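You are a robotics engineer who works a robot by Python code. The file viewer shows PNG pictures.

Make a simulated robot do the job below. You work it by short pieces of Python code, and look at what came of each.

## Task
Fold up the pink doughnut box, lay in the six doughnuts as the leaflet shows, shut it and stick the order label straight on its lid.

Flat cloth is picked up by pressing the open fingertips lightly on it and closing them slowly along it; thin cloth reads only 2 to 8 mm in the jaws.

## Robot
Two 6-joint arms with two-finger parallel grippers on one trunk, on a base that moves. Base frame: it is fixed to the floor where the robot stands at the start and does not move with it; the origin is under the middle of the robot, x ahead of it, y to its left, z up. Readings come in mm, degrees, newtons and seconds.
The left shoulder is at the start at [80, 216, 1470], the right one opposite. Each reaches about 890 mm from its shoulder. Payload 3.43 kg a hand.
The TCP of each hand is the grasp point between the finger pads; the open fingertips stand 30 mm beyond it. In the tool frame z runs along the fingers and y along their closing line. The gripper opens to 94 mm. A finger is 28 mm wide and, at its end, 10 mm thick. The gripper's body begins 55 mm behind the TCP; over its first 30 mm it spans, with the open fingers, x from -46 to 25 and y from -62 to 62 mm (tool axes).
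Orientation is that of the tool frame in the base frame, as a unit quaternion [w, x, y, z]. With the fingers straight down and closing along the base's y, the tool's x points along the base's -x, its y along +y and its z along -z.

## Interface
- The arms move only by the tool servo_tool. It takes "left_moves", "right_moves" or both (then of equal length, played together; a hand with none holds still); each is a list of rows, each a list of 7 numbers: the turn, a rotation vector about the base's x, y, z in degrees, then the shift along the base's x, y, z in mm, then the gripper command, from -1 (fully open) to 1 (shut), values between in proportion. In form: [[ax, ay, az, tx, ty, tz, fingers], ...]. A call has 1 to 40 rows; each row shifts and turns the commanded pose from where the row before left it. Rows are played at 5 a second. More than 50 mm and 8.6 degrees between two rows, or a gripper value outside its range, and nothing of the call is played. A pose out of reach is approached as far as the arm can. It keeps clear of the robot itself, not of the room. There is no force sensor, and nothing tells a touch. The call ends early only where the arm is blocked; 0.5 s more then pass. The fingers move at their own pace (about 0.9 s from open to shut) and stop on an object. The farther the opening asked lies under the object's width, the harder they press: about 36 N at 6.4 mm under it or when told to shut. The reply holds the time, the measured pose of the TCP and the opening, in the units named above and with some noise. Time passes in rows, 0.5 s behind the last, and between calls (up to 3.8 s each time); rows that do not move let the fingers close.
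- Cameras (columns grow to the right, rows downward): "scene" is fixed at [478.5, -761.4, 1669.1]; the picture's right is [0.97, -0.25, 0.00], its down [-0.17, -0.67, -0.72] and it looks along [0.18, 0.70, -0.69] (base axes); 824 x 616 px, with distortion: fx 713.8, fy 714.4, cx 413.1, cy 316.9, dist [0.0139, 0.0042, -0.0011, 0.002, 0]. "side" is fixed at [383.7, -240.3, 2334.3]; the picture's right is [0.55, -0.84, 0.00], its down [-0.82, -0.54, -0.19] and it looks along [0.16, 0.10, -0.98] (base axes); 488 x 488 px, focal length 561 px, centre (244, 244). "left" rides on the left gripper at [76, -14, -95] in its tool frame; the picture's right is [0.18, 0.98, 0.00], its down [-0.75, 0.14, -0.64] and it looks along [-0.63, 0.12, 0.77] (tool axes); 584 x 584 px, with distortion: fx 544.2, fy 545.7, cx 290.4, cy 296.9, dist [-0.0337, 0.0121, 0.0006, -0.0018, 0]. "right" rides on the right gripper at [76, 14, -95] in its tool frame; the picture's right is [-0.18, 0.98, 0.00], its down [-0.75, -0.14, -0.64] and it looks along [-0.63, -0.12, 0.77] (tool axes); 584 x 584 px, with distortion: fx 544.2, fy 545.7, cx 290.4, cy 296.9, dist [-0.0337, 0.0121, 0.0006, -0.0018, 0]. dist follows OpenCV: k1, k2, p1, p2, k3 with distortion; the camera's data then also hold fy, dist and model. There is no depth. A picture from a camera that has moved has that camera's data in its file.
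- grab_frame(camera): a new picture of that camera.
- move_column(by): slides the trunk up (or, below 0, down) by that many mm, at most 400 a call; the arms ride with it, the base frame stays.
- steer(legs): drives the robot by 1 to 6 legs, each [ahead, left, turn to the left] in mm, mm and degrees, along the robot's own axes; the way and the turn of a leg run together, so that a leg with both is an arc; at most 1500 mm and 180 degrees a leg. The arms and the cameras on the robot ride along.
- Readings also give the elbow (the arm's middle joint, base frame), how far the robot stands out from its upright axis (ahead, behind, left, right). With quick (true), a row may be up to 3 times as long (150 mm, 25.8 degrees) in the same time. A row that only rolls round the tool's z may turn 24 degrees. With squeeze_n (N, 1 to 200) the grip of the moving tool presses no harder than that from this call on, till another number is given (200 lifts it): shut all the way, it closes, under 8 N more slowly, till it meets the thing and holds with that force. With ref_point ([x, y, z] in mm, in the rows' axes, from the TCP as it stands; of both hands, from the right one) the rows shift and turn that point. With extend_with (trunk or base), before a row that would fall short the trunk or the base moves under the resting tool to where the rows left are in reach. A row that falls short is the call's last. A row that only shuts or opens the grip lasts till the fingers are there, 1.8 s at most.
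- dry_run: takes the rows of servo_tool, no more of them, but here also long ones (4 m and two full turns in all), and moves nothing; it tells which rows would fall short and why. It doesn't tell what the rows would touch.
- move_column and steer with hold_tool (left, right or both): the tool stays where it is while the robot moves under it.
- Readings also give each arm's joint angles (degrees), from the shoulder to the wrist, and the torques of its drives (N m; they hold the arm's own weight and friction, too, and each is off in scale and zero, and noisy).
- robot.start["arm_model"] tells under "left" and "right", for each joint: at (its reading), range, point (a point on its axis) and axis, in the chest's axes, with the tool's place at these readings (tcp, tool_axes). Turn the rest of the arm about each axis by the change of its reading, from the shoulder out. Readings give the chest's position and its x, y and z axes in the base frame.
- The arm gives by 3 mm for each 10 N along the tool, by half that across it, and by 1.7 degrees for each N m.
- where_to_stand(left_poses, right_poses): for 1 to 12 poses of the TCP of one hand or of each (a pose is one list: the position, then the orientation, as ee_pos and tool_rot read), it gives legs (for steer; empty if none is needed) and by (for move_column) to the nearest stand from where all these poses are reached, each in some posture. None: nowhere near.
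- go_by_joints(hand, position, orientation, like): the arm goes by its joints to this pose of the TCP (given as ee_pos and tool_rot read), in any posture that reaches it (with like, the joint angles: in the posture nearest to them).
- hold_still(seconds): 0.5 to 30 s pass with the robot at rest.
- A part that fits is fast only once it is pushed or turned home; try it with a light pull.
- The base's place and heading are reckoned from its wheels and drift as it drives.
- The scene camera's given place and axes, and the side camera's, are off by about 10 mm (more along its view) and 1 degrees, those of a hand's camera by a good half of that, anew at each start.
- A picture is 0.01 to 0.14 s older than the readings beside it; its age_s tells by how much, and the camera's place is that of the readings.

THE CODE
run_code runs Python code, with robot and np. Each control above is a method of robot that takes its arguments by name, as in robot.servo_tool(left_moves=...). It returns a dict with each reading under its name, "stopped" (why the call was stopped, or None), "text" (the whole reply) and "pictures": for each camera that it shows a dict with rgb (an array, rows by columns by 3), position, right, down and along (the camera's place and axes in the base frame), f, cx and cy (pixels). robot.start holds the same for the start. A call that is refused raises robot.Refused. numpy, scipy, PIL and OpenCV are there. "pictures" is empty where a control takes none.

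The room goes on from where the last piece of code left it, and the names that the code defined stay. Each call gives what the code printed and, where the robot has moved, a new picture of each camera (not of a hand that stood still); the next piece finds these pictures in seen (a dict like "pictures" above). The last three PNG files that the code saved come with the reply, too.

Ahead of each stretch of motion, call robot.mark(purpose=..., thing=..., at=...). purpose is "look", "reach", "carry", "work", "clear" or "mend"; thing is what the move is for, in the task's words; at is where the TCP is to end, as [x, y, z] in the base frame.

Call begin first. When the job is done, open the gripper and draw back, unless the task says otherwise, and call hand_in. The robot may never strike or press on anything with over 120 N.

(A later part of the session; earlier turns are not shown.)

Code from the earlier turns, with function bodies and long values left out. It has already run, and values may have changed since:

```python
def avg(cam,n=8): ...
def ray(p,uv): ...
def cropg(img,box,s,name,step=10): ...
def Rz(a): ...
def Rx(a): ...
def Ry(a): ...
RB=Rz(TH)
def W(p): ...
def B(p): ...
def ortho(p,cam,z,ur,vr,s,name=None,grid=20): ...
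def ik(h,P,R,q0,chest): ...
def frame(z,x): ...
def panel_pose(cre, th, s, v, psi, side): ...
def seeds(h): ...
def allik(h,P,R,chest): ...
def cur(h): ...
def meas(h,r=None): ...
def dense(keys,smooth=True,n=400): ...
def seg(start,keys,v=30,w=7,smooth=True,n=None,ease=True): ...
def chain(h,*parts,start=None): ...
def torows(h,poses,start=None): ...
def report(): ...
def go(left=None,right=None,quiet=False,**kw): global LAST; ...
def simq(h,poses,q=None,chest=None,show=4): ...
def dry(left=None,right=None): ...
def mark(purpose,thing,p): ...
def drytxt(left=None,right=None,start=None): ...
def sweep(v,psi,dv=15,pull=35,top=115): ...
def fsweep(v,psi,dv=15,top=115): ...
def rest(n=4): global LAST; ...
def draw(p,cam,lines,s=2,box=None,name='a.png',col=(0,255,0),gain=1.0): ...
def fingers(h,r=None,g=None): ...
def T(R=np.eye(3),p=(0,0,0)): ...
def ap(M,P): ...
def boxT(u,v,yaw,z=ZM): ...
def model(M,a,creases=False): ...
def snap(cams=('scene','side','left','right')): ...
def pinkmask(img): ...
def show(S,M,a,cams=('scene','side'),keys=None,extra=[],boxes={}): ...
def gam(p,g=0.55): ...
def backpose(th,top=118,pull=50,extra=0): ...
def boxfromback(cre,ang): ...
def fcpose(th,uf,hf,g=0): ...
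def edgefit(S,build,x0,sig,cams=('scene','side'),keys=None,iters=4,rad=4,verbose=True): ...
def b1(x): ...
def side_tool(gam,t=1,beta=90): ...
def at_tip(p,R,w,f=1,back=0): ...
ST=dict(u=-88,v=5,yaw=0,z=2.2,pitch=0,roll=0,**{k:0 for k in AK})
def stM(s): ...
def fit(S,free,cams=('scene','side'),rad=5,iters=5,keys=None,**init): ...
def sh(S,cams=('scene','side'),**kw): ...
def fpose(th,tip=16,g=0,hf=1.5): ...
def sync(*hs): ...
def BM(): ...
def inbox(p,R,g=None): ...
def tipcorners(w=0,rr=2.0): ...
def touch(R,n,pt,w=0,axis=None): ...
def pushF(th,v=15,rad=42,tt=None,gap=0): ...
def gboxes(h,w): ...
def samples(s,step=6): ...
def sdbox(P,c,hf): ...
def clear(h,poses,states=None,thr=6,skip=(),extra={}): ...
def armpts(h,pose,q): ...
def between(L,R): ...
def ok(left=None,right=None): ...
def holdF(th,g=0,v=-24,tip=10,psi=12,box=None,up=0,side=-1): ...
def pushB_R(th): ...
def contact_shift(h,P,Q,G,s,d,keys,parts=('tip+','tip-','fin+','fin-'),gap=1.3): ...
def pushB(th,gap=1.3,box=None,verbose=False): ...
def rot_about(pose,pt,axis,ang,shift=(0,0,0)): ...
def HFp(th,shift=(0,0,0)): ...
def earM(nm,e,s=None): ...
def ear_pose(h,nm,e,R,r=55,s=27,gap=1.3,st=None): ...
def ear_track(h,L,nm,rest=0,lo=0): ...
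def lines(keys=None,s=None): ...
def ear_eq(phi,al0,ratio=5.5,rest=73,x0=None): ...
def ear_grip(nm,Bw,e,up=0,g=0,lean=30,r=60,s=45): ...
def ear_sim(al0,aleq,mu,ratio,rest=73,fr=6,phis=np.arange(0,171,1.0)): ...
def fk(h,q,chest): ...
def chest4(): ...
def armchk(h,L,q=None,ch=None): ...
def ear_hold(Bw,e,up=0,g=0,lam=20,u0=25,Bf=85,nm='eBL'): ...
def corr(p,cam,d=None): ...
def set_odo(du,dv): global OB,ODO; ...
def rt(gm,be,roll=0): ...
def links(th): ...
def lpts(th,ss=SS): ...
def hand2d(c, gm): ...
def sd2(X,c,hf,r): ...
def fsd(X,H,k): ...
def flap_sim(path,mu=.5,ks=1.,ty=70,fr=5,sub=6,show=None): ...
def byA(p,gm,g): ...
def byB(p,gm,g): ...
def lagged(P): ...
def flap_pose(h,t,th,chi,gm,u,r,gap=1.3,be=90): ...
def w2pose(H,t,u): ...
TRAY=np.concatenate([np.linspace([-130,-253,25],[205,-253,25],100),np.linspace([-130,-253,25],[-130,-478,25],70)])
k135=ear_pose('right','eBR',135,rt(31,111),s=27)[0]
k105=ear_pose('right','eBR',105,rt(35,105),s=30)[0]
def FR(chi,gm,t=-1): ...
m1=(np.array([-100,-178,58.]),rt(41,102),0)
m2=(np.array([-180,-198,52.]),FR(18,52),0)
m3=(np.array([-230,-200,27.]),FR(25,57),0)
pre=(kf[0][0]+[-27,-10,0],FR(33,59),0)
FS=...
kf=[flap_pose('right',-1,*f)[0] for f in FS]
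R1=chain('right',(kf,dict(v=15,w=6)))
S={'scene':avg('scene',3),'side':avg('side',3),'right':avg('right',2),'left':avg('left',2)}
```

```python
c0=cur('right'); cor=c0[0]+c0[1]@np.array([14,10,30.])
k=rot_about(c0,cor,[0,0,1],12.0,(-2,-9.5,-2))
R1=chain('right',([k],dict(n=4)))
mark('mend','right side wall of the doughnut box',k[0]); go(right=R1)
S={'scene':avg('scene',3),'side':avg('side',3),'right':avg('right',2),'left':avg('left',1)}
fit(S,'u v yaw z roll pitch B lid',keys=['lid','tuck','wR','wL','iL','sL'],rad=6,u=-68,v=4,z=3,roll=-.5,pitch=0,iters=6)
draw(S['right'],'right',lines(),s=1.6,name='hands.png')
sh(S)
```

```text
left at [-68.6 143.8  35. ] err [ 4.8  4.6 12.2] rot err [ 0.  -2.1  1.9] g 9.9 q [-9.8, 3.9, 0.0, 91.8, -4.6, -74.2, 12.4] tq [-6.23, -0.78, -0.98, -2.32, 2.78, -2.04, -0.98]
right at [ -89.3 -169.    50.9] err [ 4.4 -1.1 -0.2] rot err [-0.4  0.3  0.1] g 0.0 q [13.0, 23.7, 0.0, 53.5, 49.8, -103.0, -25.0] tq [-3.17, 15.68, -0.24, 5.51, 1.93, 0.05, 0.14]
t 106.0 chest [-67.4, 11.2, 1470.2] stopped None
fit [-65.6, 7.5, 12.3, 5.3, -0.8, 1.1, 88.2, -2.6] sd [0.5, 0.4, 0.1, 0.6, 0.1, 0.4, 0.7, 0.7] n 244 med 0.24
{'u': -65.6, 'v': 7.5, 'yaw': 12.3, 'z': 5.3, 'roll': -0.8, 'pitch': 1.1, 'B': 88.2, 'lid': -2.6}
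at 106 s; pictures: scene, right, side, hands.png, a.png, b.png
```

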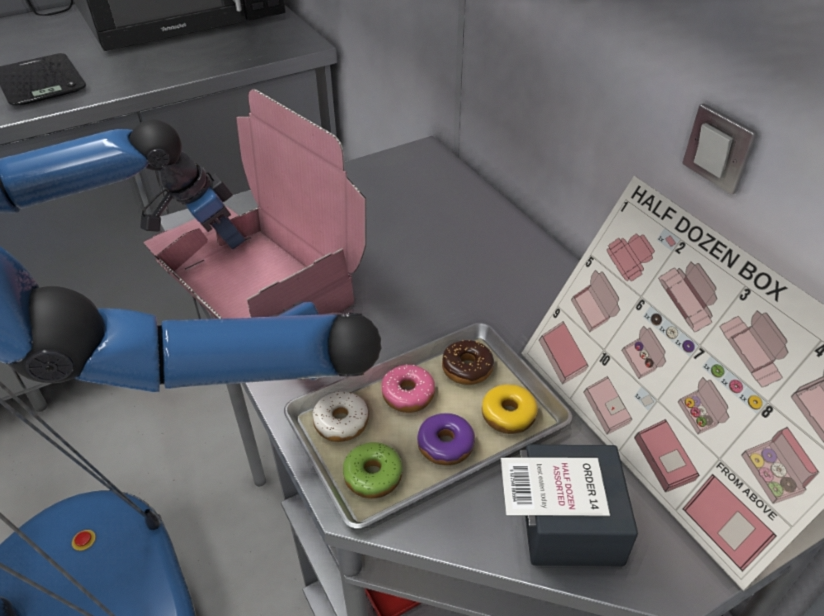

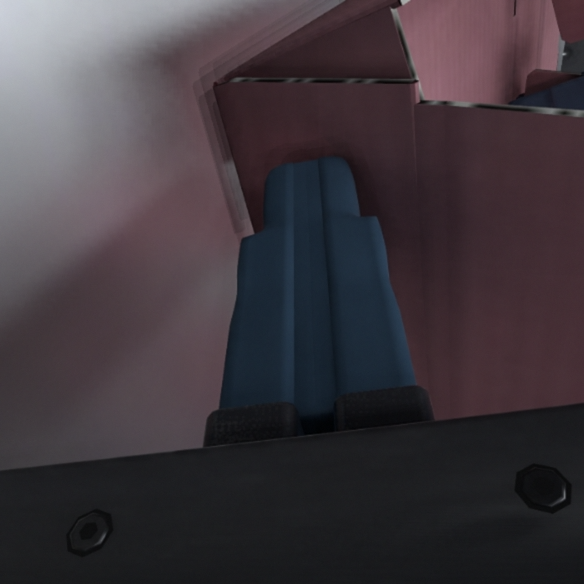

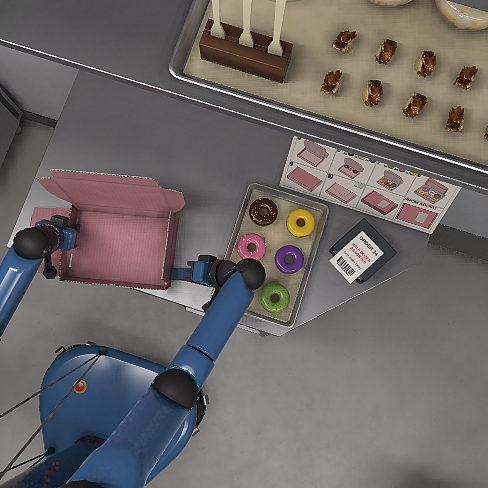

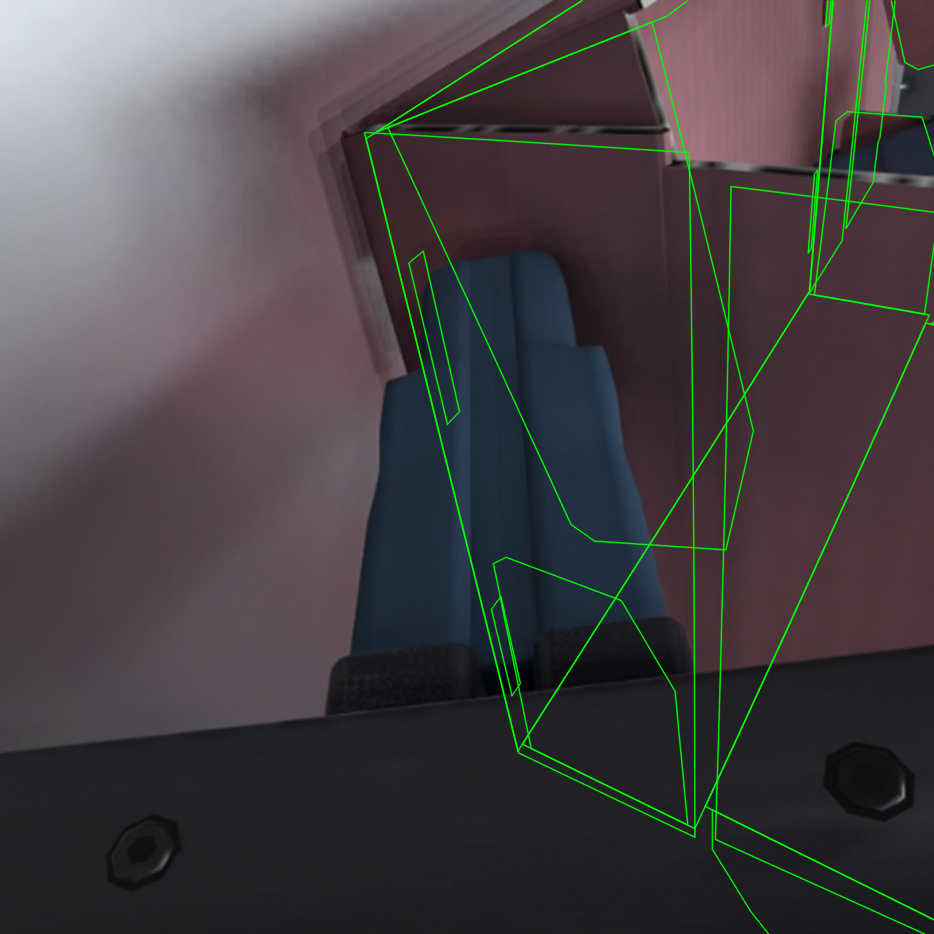

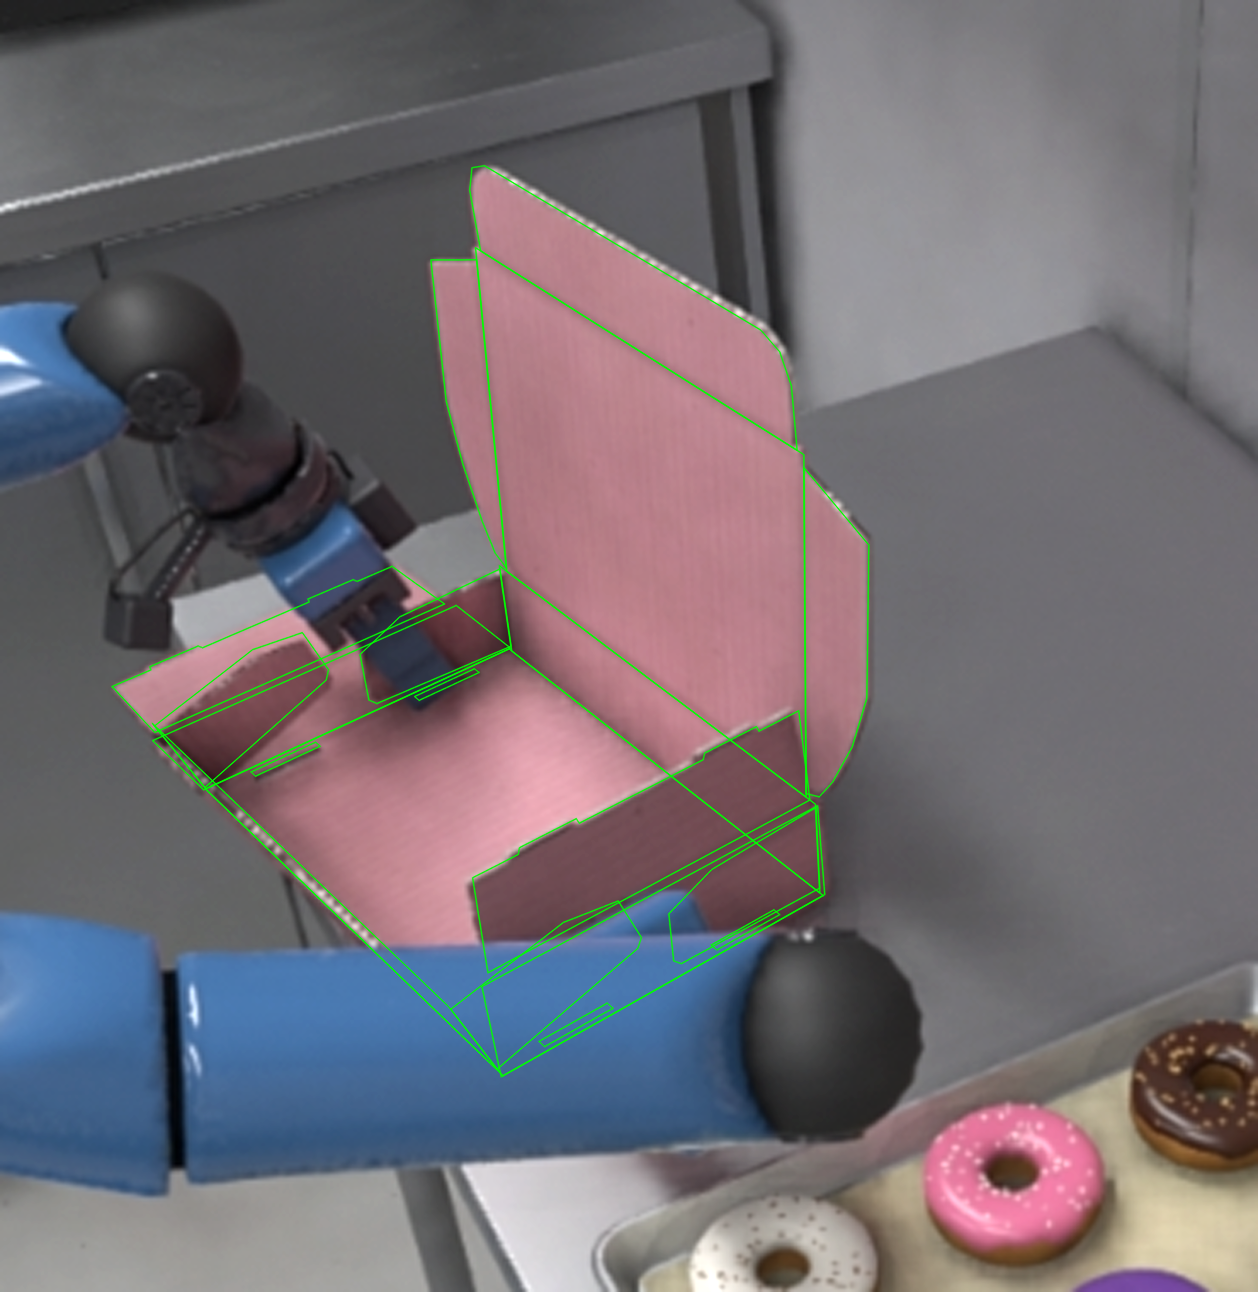

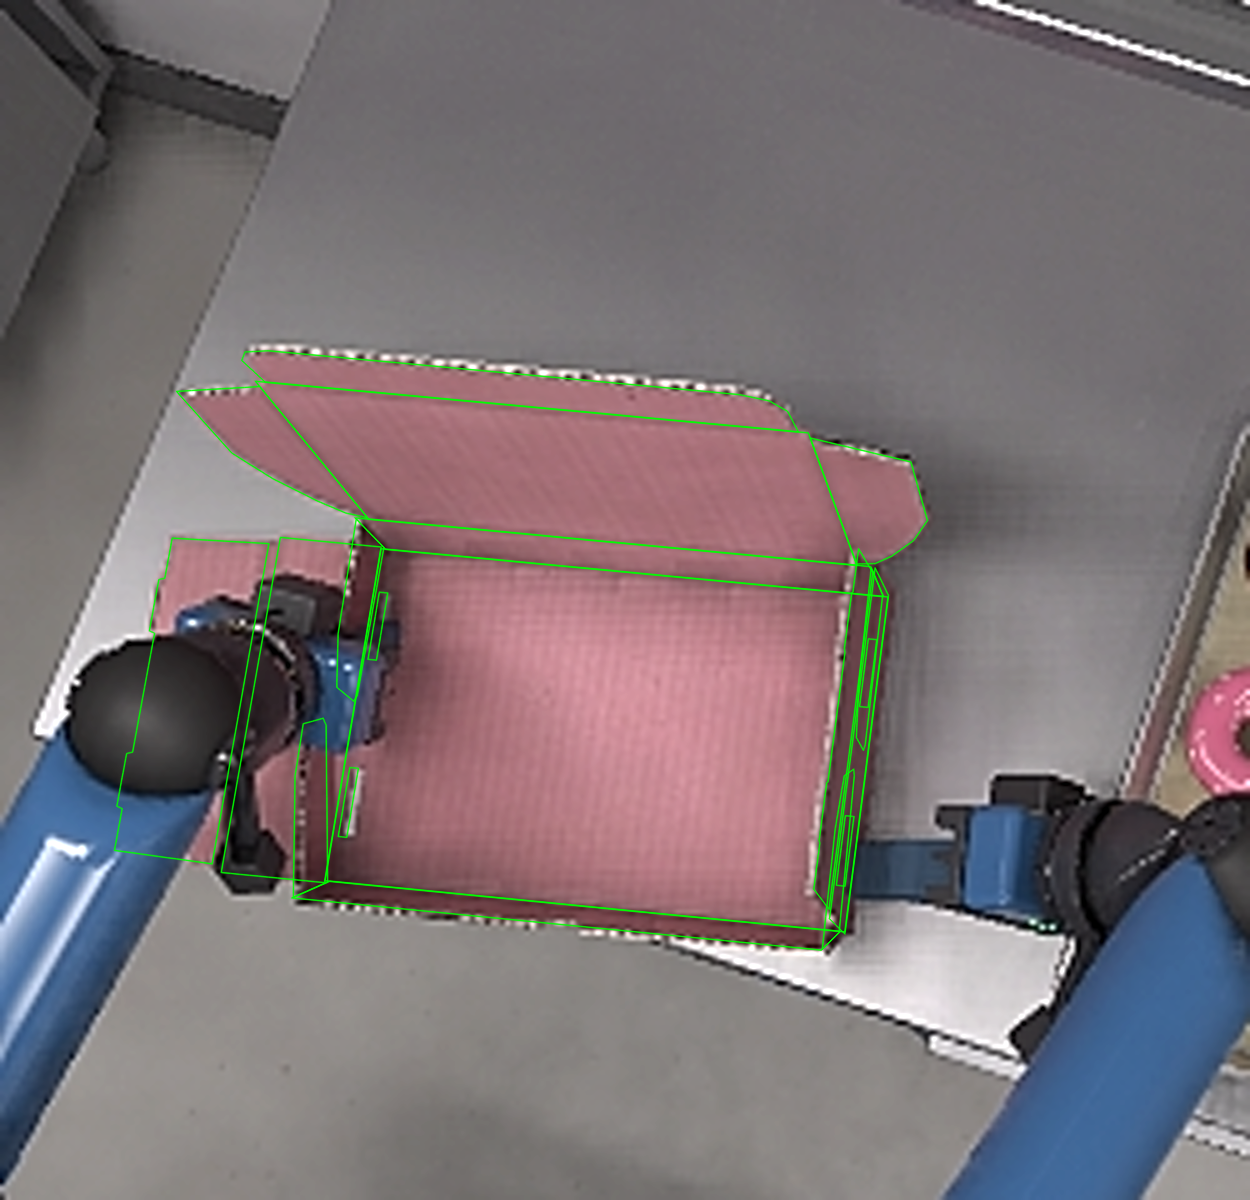

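```python
def hand_in_box(h,t):
    p,R,g=meas(h); M=BM(); tip=(p+R[:,2]*30-M[:3,3])@M[:3,:3]; Rb=M[:3,:3].T@R
    gm=np.degrees(np.arctan2(-t*Rb[1,2],-Rb[2,2])); c=np.array([t*tip[1]-135,tip[2]]); y=hand2d(0,gm)[1]
    print('u %.1f'%tip[0],'gm %.1f'%gm,'g',g,'A outer',c-(g/2+10)*y,'A inner',c-g/2*y,'B inner',c+g/2*y,'yaw off %.1f'%np.degrees(np.arctan2(-Rb[1,0],-Rb[0,0])))
    return tip[0],c,gm
hand_in_box('right',-1)
# hand-camera check of the wall's front edge
q=corr(S['right'],'right'); M=BM()
def onplane(q,uv,M,ax,val):
    o=(B(q['position'])-M[:3,3])@M[:3,:3]; d=(ray(q,uv)@RB)@M[:3,:3]; return o+d*(val-o[ax])/d[ax]
cropg(gam(S['right'])['rgb'],(180,0,480,150),5,'a.png')
```

```text
u -61.1 gm 55.7 g 0.0 A outer [ 2.  42.3] A inner [ 7.6 34. ] B inner [ 7.6 34. ] yaw off 0.2
at 106 s; pictures: a.png
```

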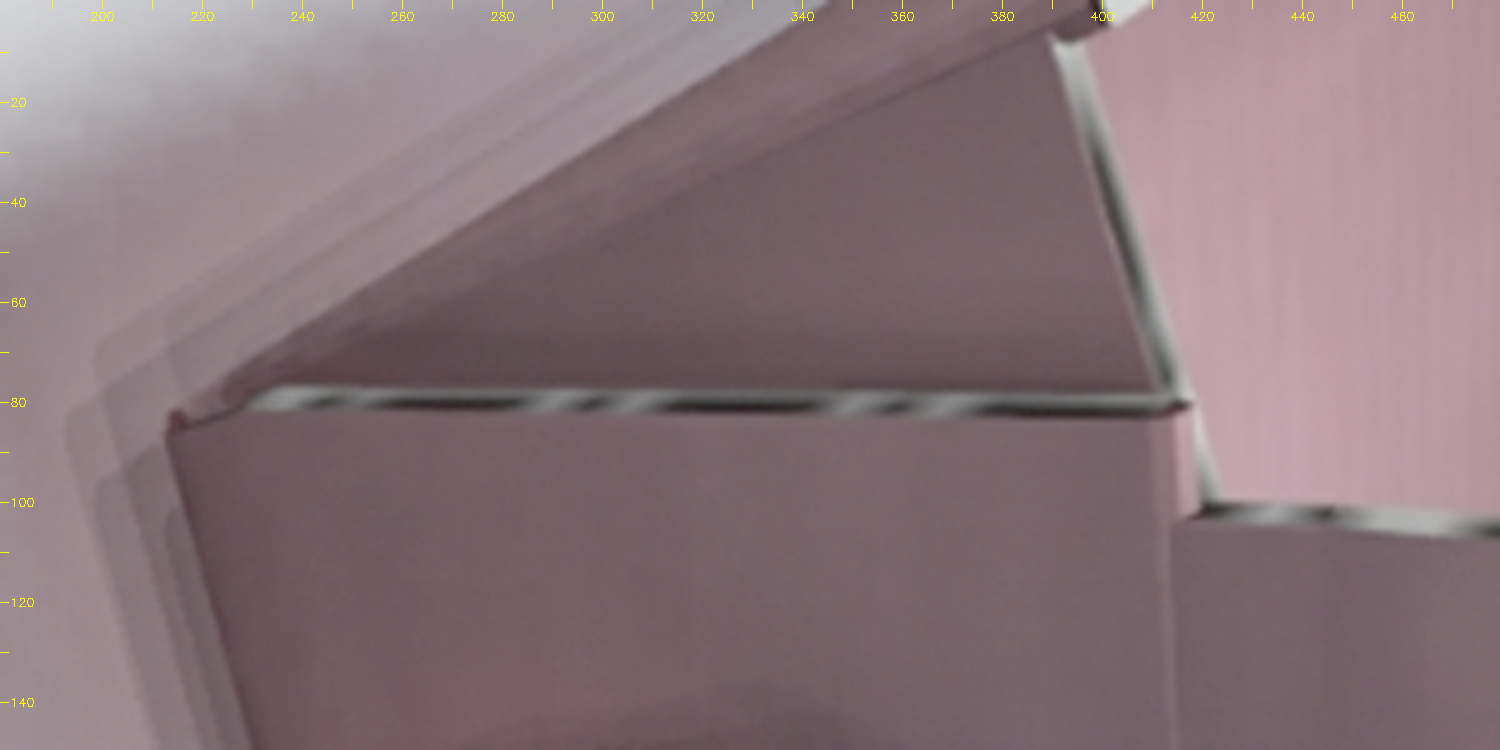

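```python
def onplane(q,uv,M,ax,val):
    o=(B(q['position'])-M[:3,3])@M[:3,:3]; d=(ray(q,uv)[0]@RB)@M[:3,:3]; return o+d*(val-o[ax])/d[ax]
for uv in[(213,86),(300,82),(413,83),(414,103),(420,103.5),(480,108),(583,114),(230,150),(415,150),(420,300)]:
    print(uv,onplane(q,uv,M,1,-135.6))
cropg(gam(S['right'])['rgb'],(380,60,584,400),4,'a.png')
```

```text
(213, 86) [ -89.  -135.6    4.4]
(300, 82) [ -90.9 -135.6   32.3]
(413, 83) [ -91.7 -135.6   60.1]
(414, 103) [ -87.5 -135.6   60.1]
(420, 103.5) [ -87.5 -135.6   61.4]
(480, 108) [ -87.3 -135.6   73.8]
(583, 114) [ -87.5 -135.6   92.1]
(230, 150) [ -71.  -135.6    4. ]
(415, 150) [ -77.  -135.6   59.8]
(420, 300) [ -33.2 -135.6   59. ]
at 106 s; pictures: a.png
```

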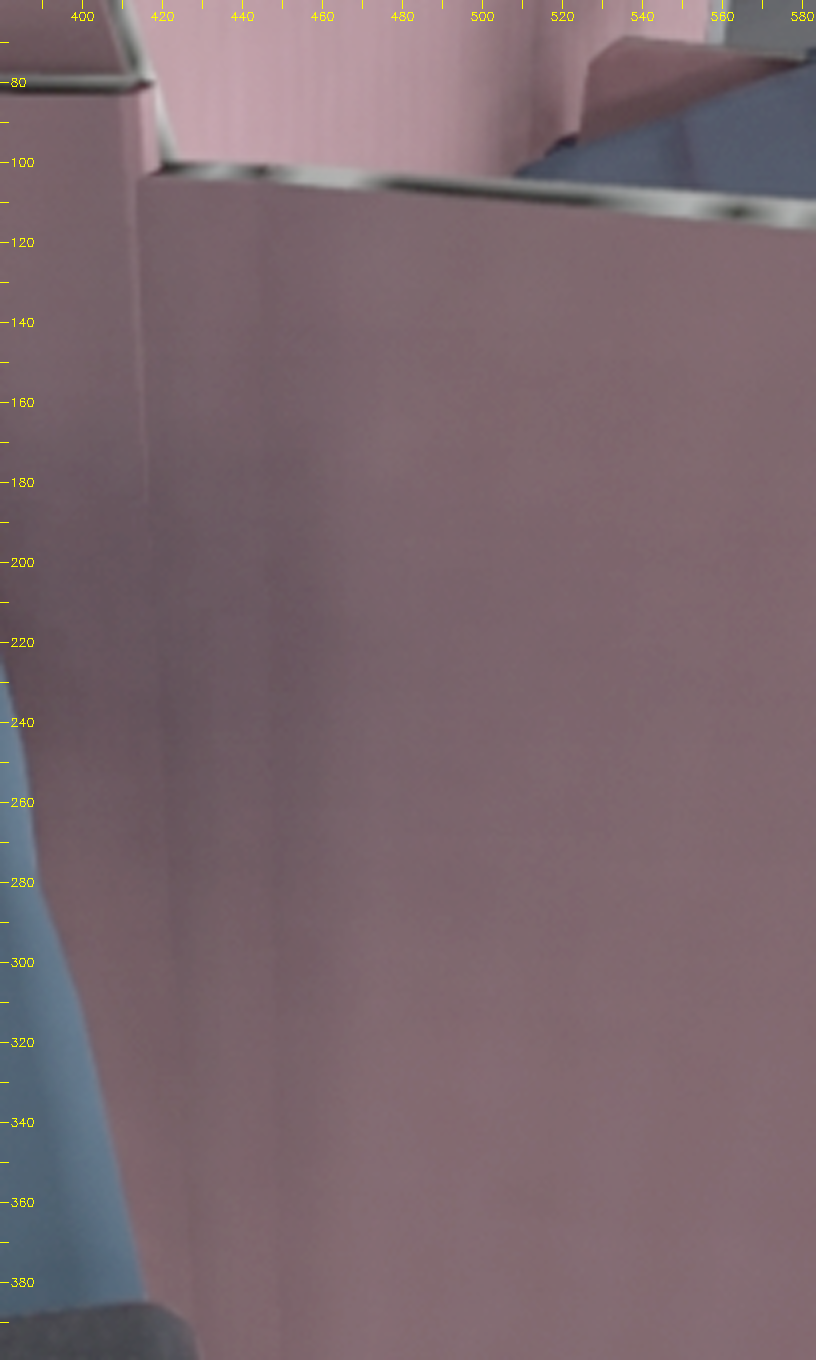

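```python
sync('right'); UR=-61
ks=[w2pose(H,-1,UR) for H in[byA((3,47),56,0),byA((3.5,53),56,5),byA((3.8,59),56,10),byA((3.8,65),56,15),byA((3.5,71),56,20),byA((3,76),56,25)]]
cl=cur('left'); Lp=chain('left',([(cl[0]+[5,3,0],None,0)],dict(n=3,ease=False)))
mark('work','right inner wall of the doughnut box',ks[-1][0]); go(left=Lp,right=ks)
S={'scene':avg('scene',2),'side':avg('side',2),'right':avg('right',1),'left':avg('left',1)}
fit(S,'u v yaw z roll pitch B lid',keys=['lid','tuck','wR','wL','iL','sL'],rad=7,iters=6)
hand_in_box('right',-1)
draw(S['right'],'right',lines(),s=1.6,name='hands.png')
sh(S)
```

```text
left at [-66.9 145.5  35.2] err [ 1.5  3.3 12.4] rot err [-0.5 -1.6  1.3] g 6.7 q [-9.1, 4.3, 0.0, 91.2, -3.6, -74.4, 11.1] tq [-2.15, 2.82, -1.0, -1.28, 0.74, -0.77, -0.72]
right at [ -88.9 -175.9   74.7] err [-1.2  1.1  0.6] rot err [-0.   0.1 -0.2] g 24.9 q [13.8, 22.9, 0.0, 58.8, 50.9, -106.3, -21.8] tq [-2.42, 14.66, -0.33, 5.8, 1.44, -0.18, 0.23]
t 107.9 chest [-69.0, 9.4, 1468.7] stopped None
fit [-69.4, 45.7, 8.1, -28.1, 1.3, -4.4, 76.8, 3.0] sd [0.6, 1.0, 0.1, 1.1, 0.2, 0.5, 0.8, 0.7] n 252 med 0.52
{'u': -69.4, 'v': 45.7, 'yaw': 8.1, 'z': -28.1, 'roll': 1.3, 'pitch': -4.4, 'B': 76.8, 'lid': 3.0}
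u -52.3 gm 55.9 g 24.9 A outer [44.2 76.5] A inner [49.8 68.2] B inner [63.8 47.6] yaw off 4.0
at 108 s; pictures: scene, right, left, side, hands.png, a.png, b.png
```

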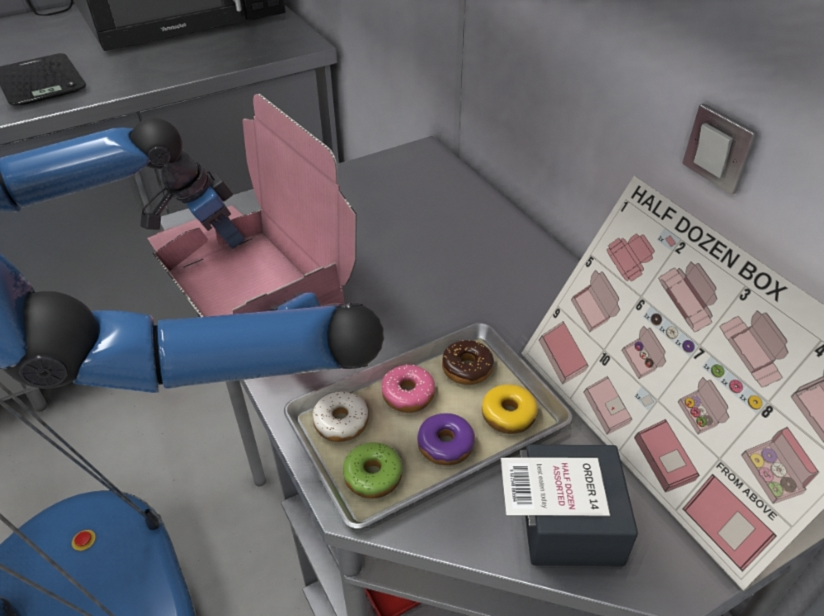

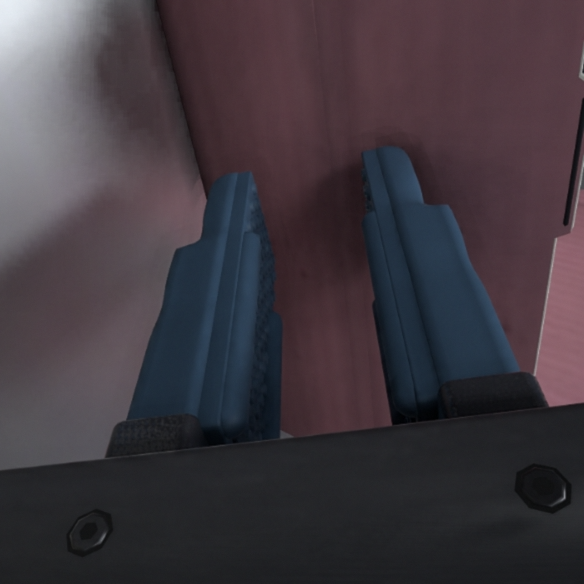

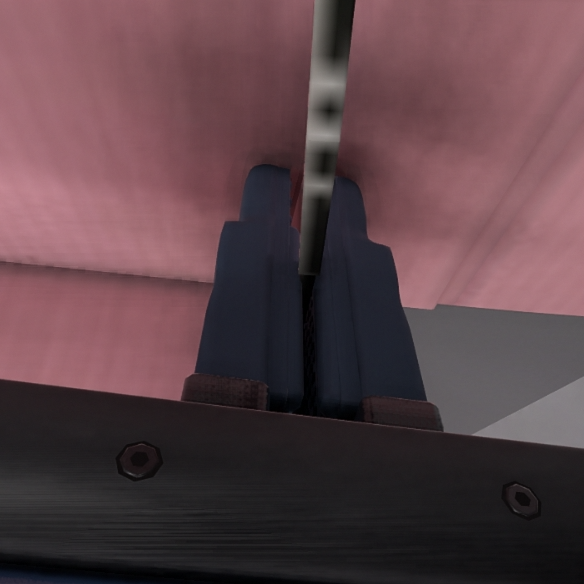

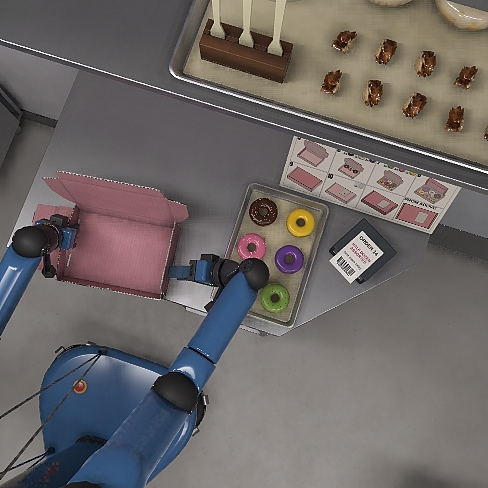

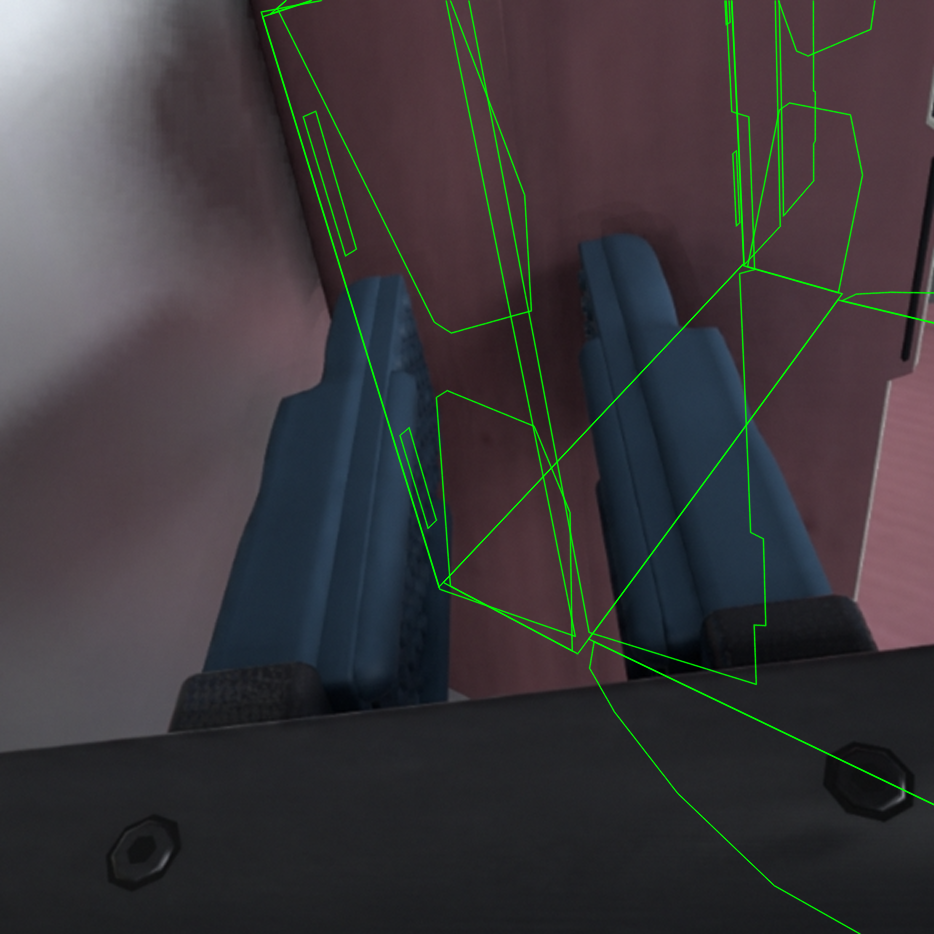

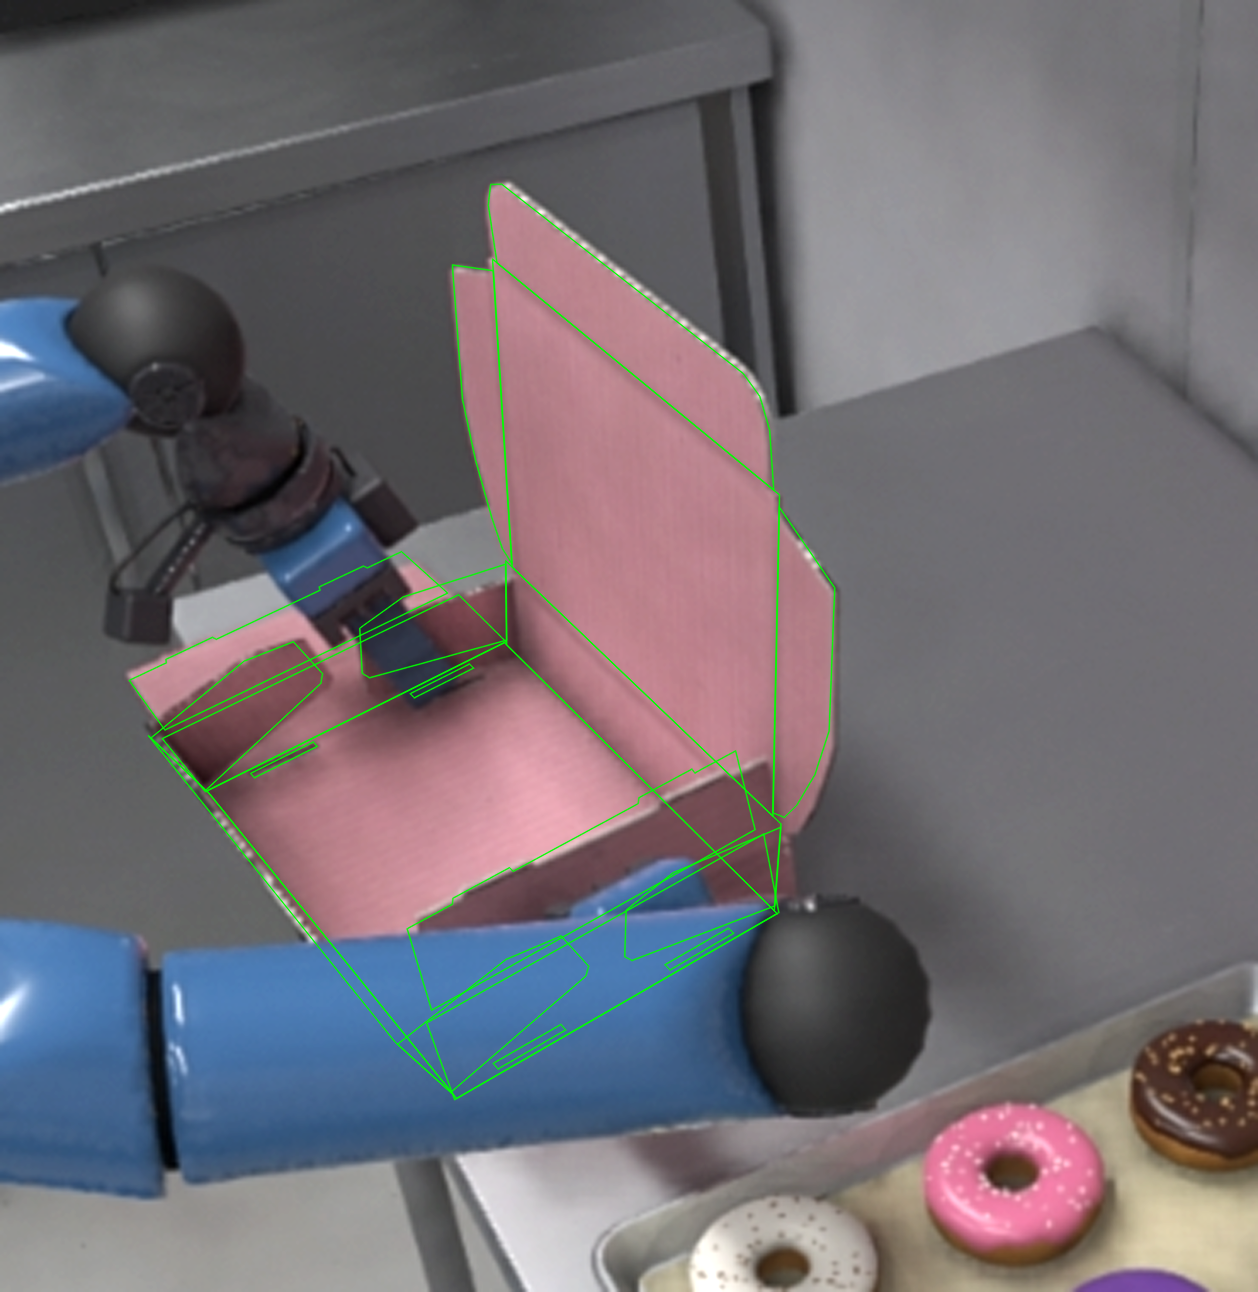

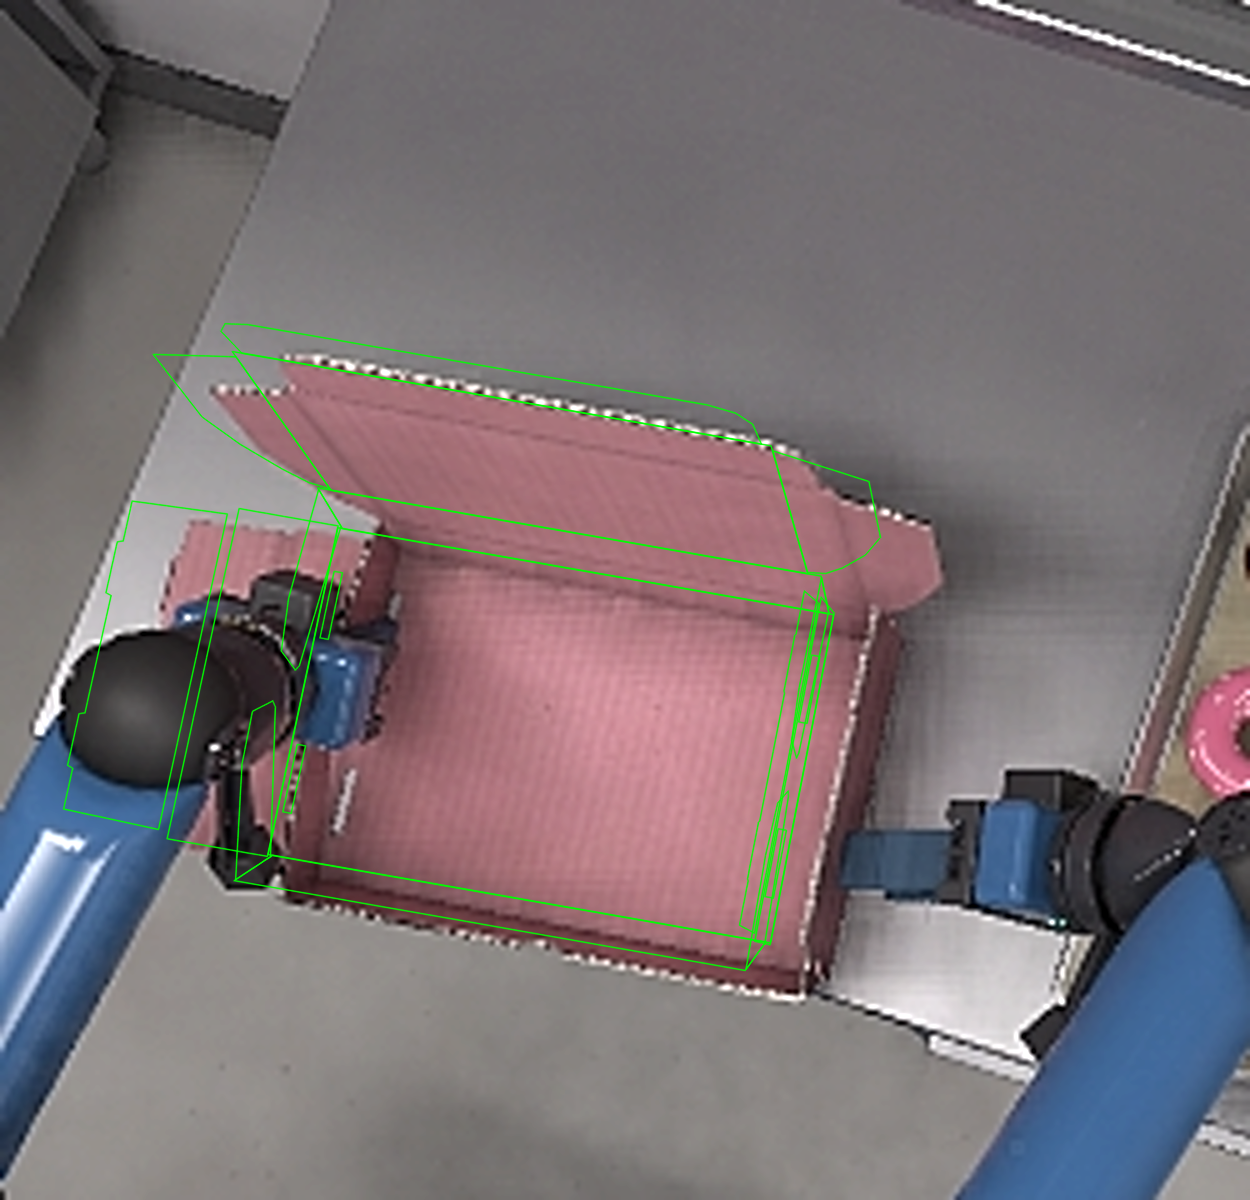

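```python
ST.update(z=1.6,roll=0,pitch=0,sR=80,pR=7,iR=7)
fit(S,'u v yaw B lid',keys=['lid','tuck','wR','wL','iL','sL'],rad=7,iters=6,u=-78,v=8,yaw=7,B=88,lid=-3)
fit(S,'u v yaw z roll B lid',keys=['lid','tuck','wR','wL','iL','sL'],rad=3)
hand_in_box('right',-1)
draw(gam(S['right']),'right',lines(),s=1.6,name='hands.png')
sh(S)
```

```text
fit [-76.9, 4.8, 7.1, 87.3, -2.8] sd [0.4, 0.2, 0.1, 0.5, 0.5] n 246 med 0.21
{'u': -76.9, 'v': 4.8, 'yaw': 7.1, 'B': 87.3, 'lid': -2.8}
fit [-77.0, 5.4, 7.1, 0.9, 0.2, 87.4, -3.1] sd [0.4, 0.4, 0.1, 0.4, 0.1, 0.5, 0.5] n 237 med 0.18
{'u': -77.0, 'v': 5.4, 'yaw': 7.1, 'z': 0.9, 'roll': 0.2, 'B': 87.4, 'lid': -3.1}
u -36.4 gm 55.9 g 24.9 A outer [ 6.  76.5] A inner [11.6 68.2] B inner [25.6 47.6] yaw off 5.0
at 108 s; pictures: hands.png, a.png, b.png
```

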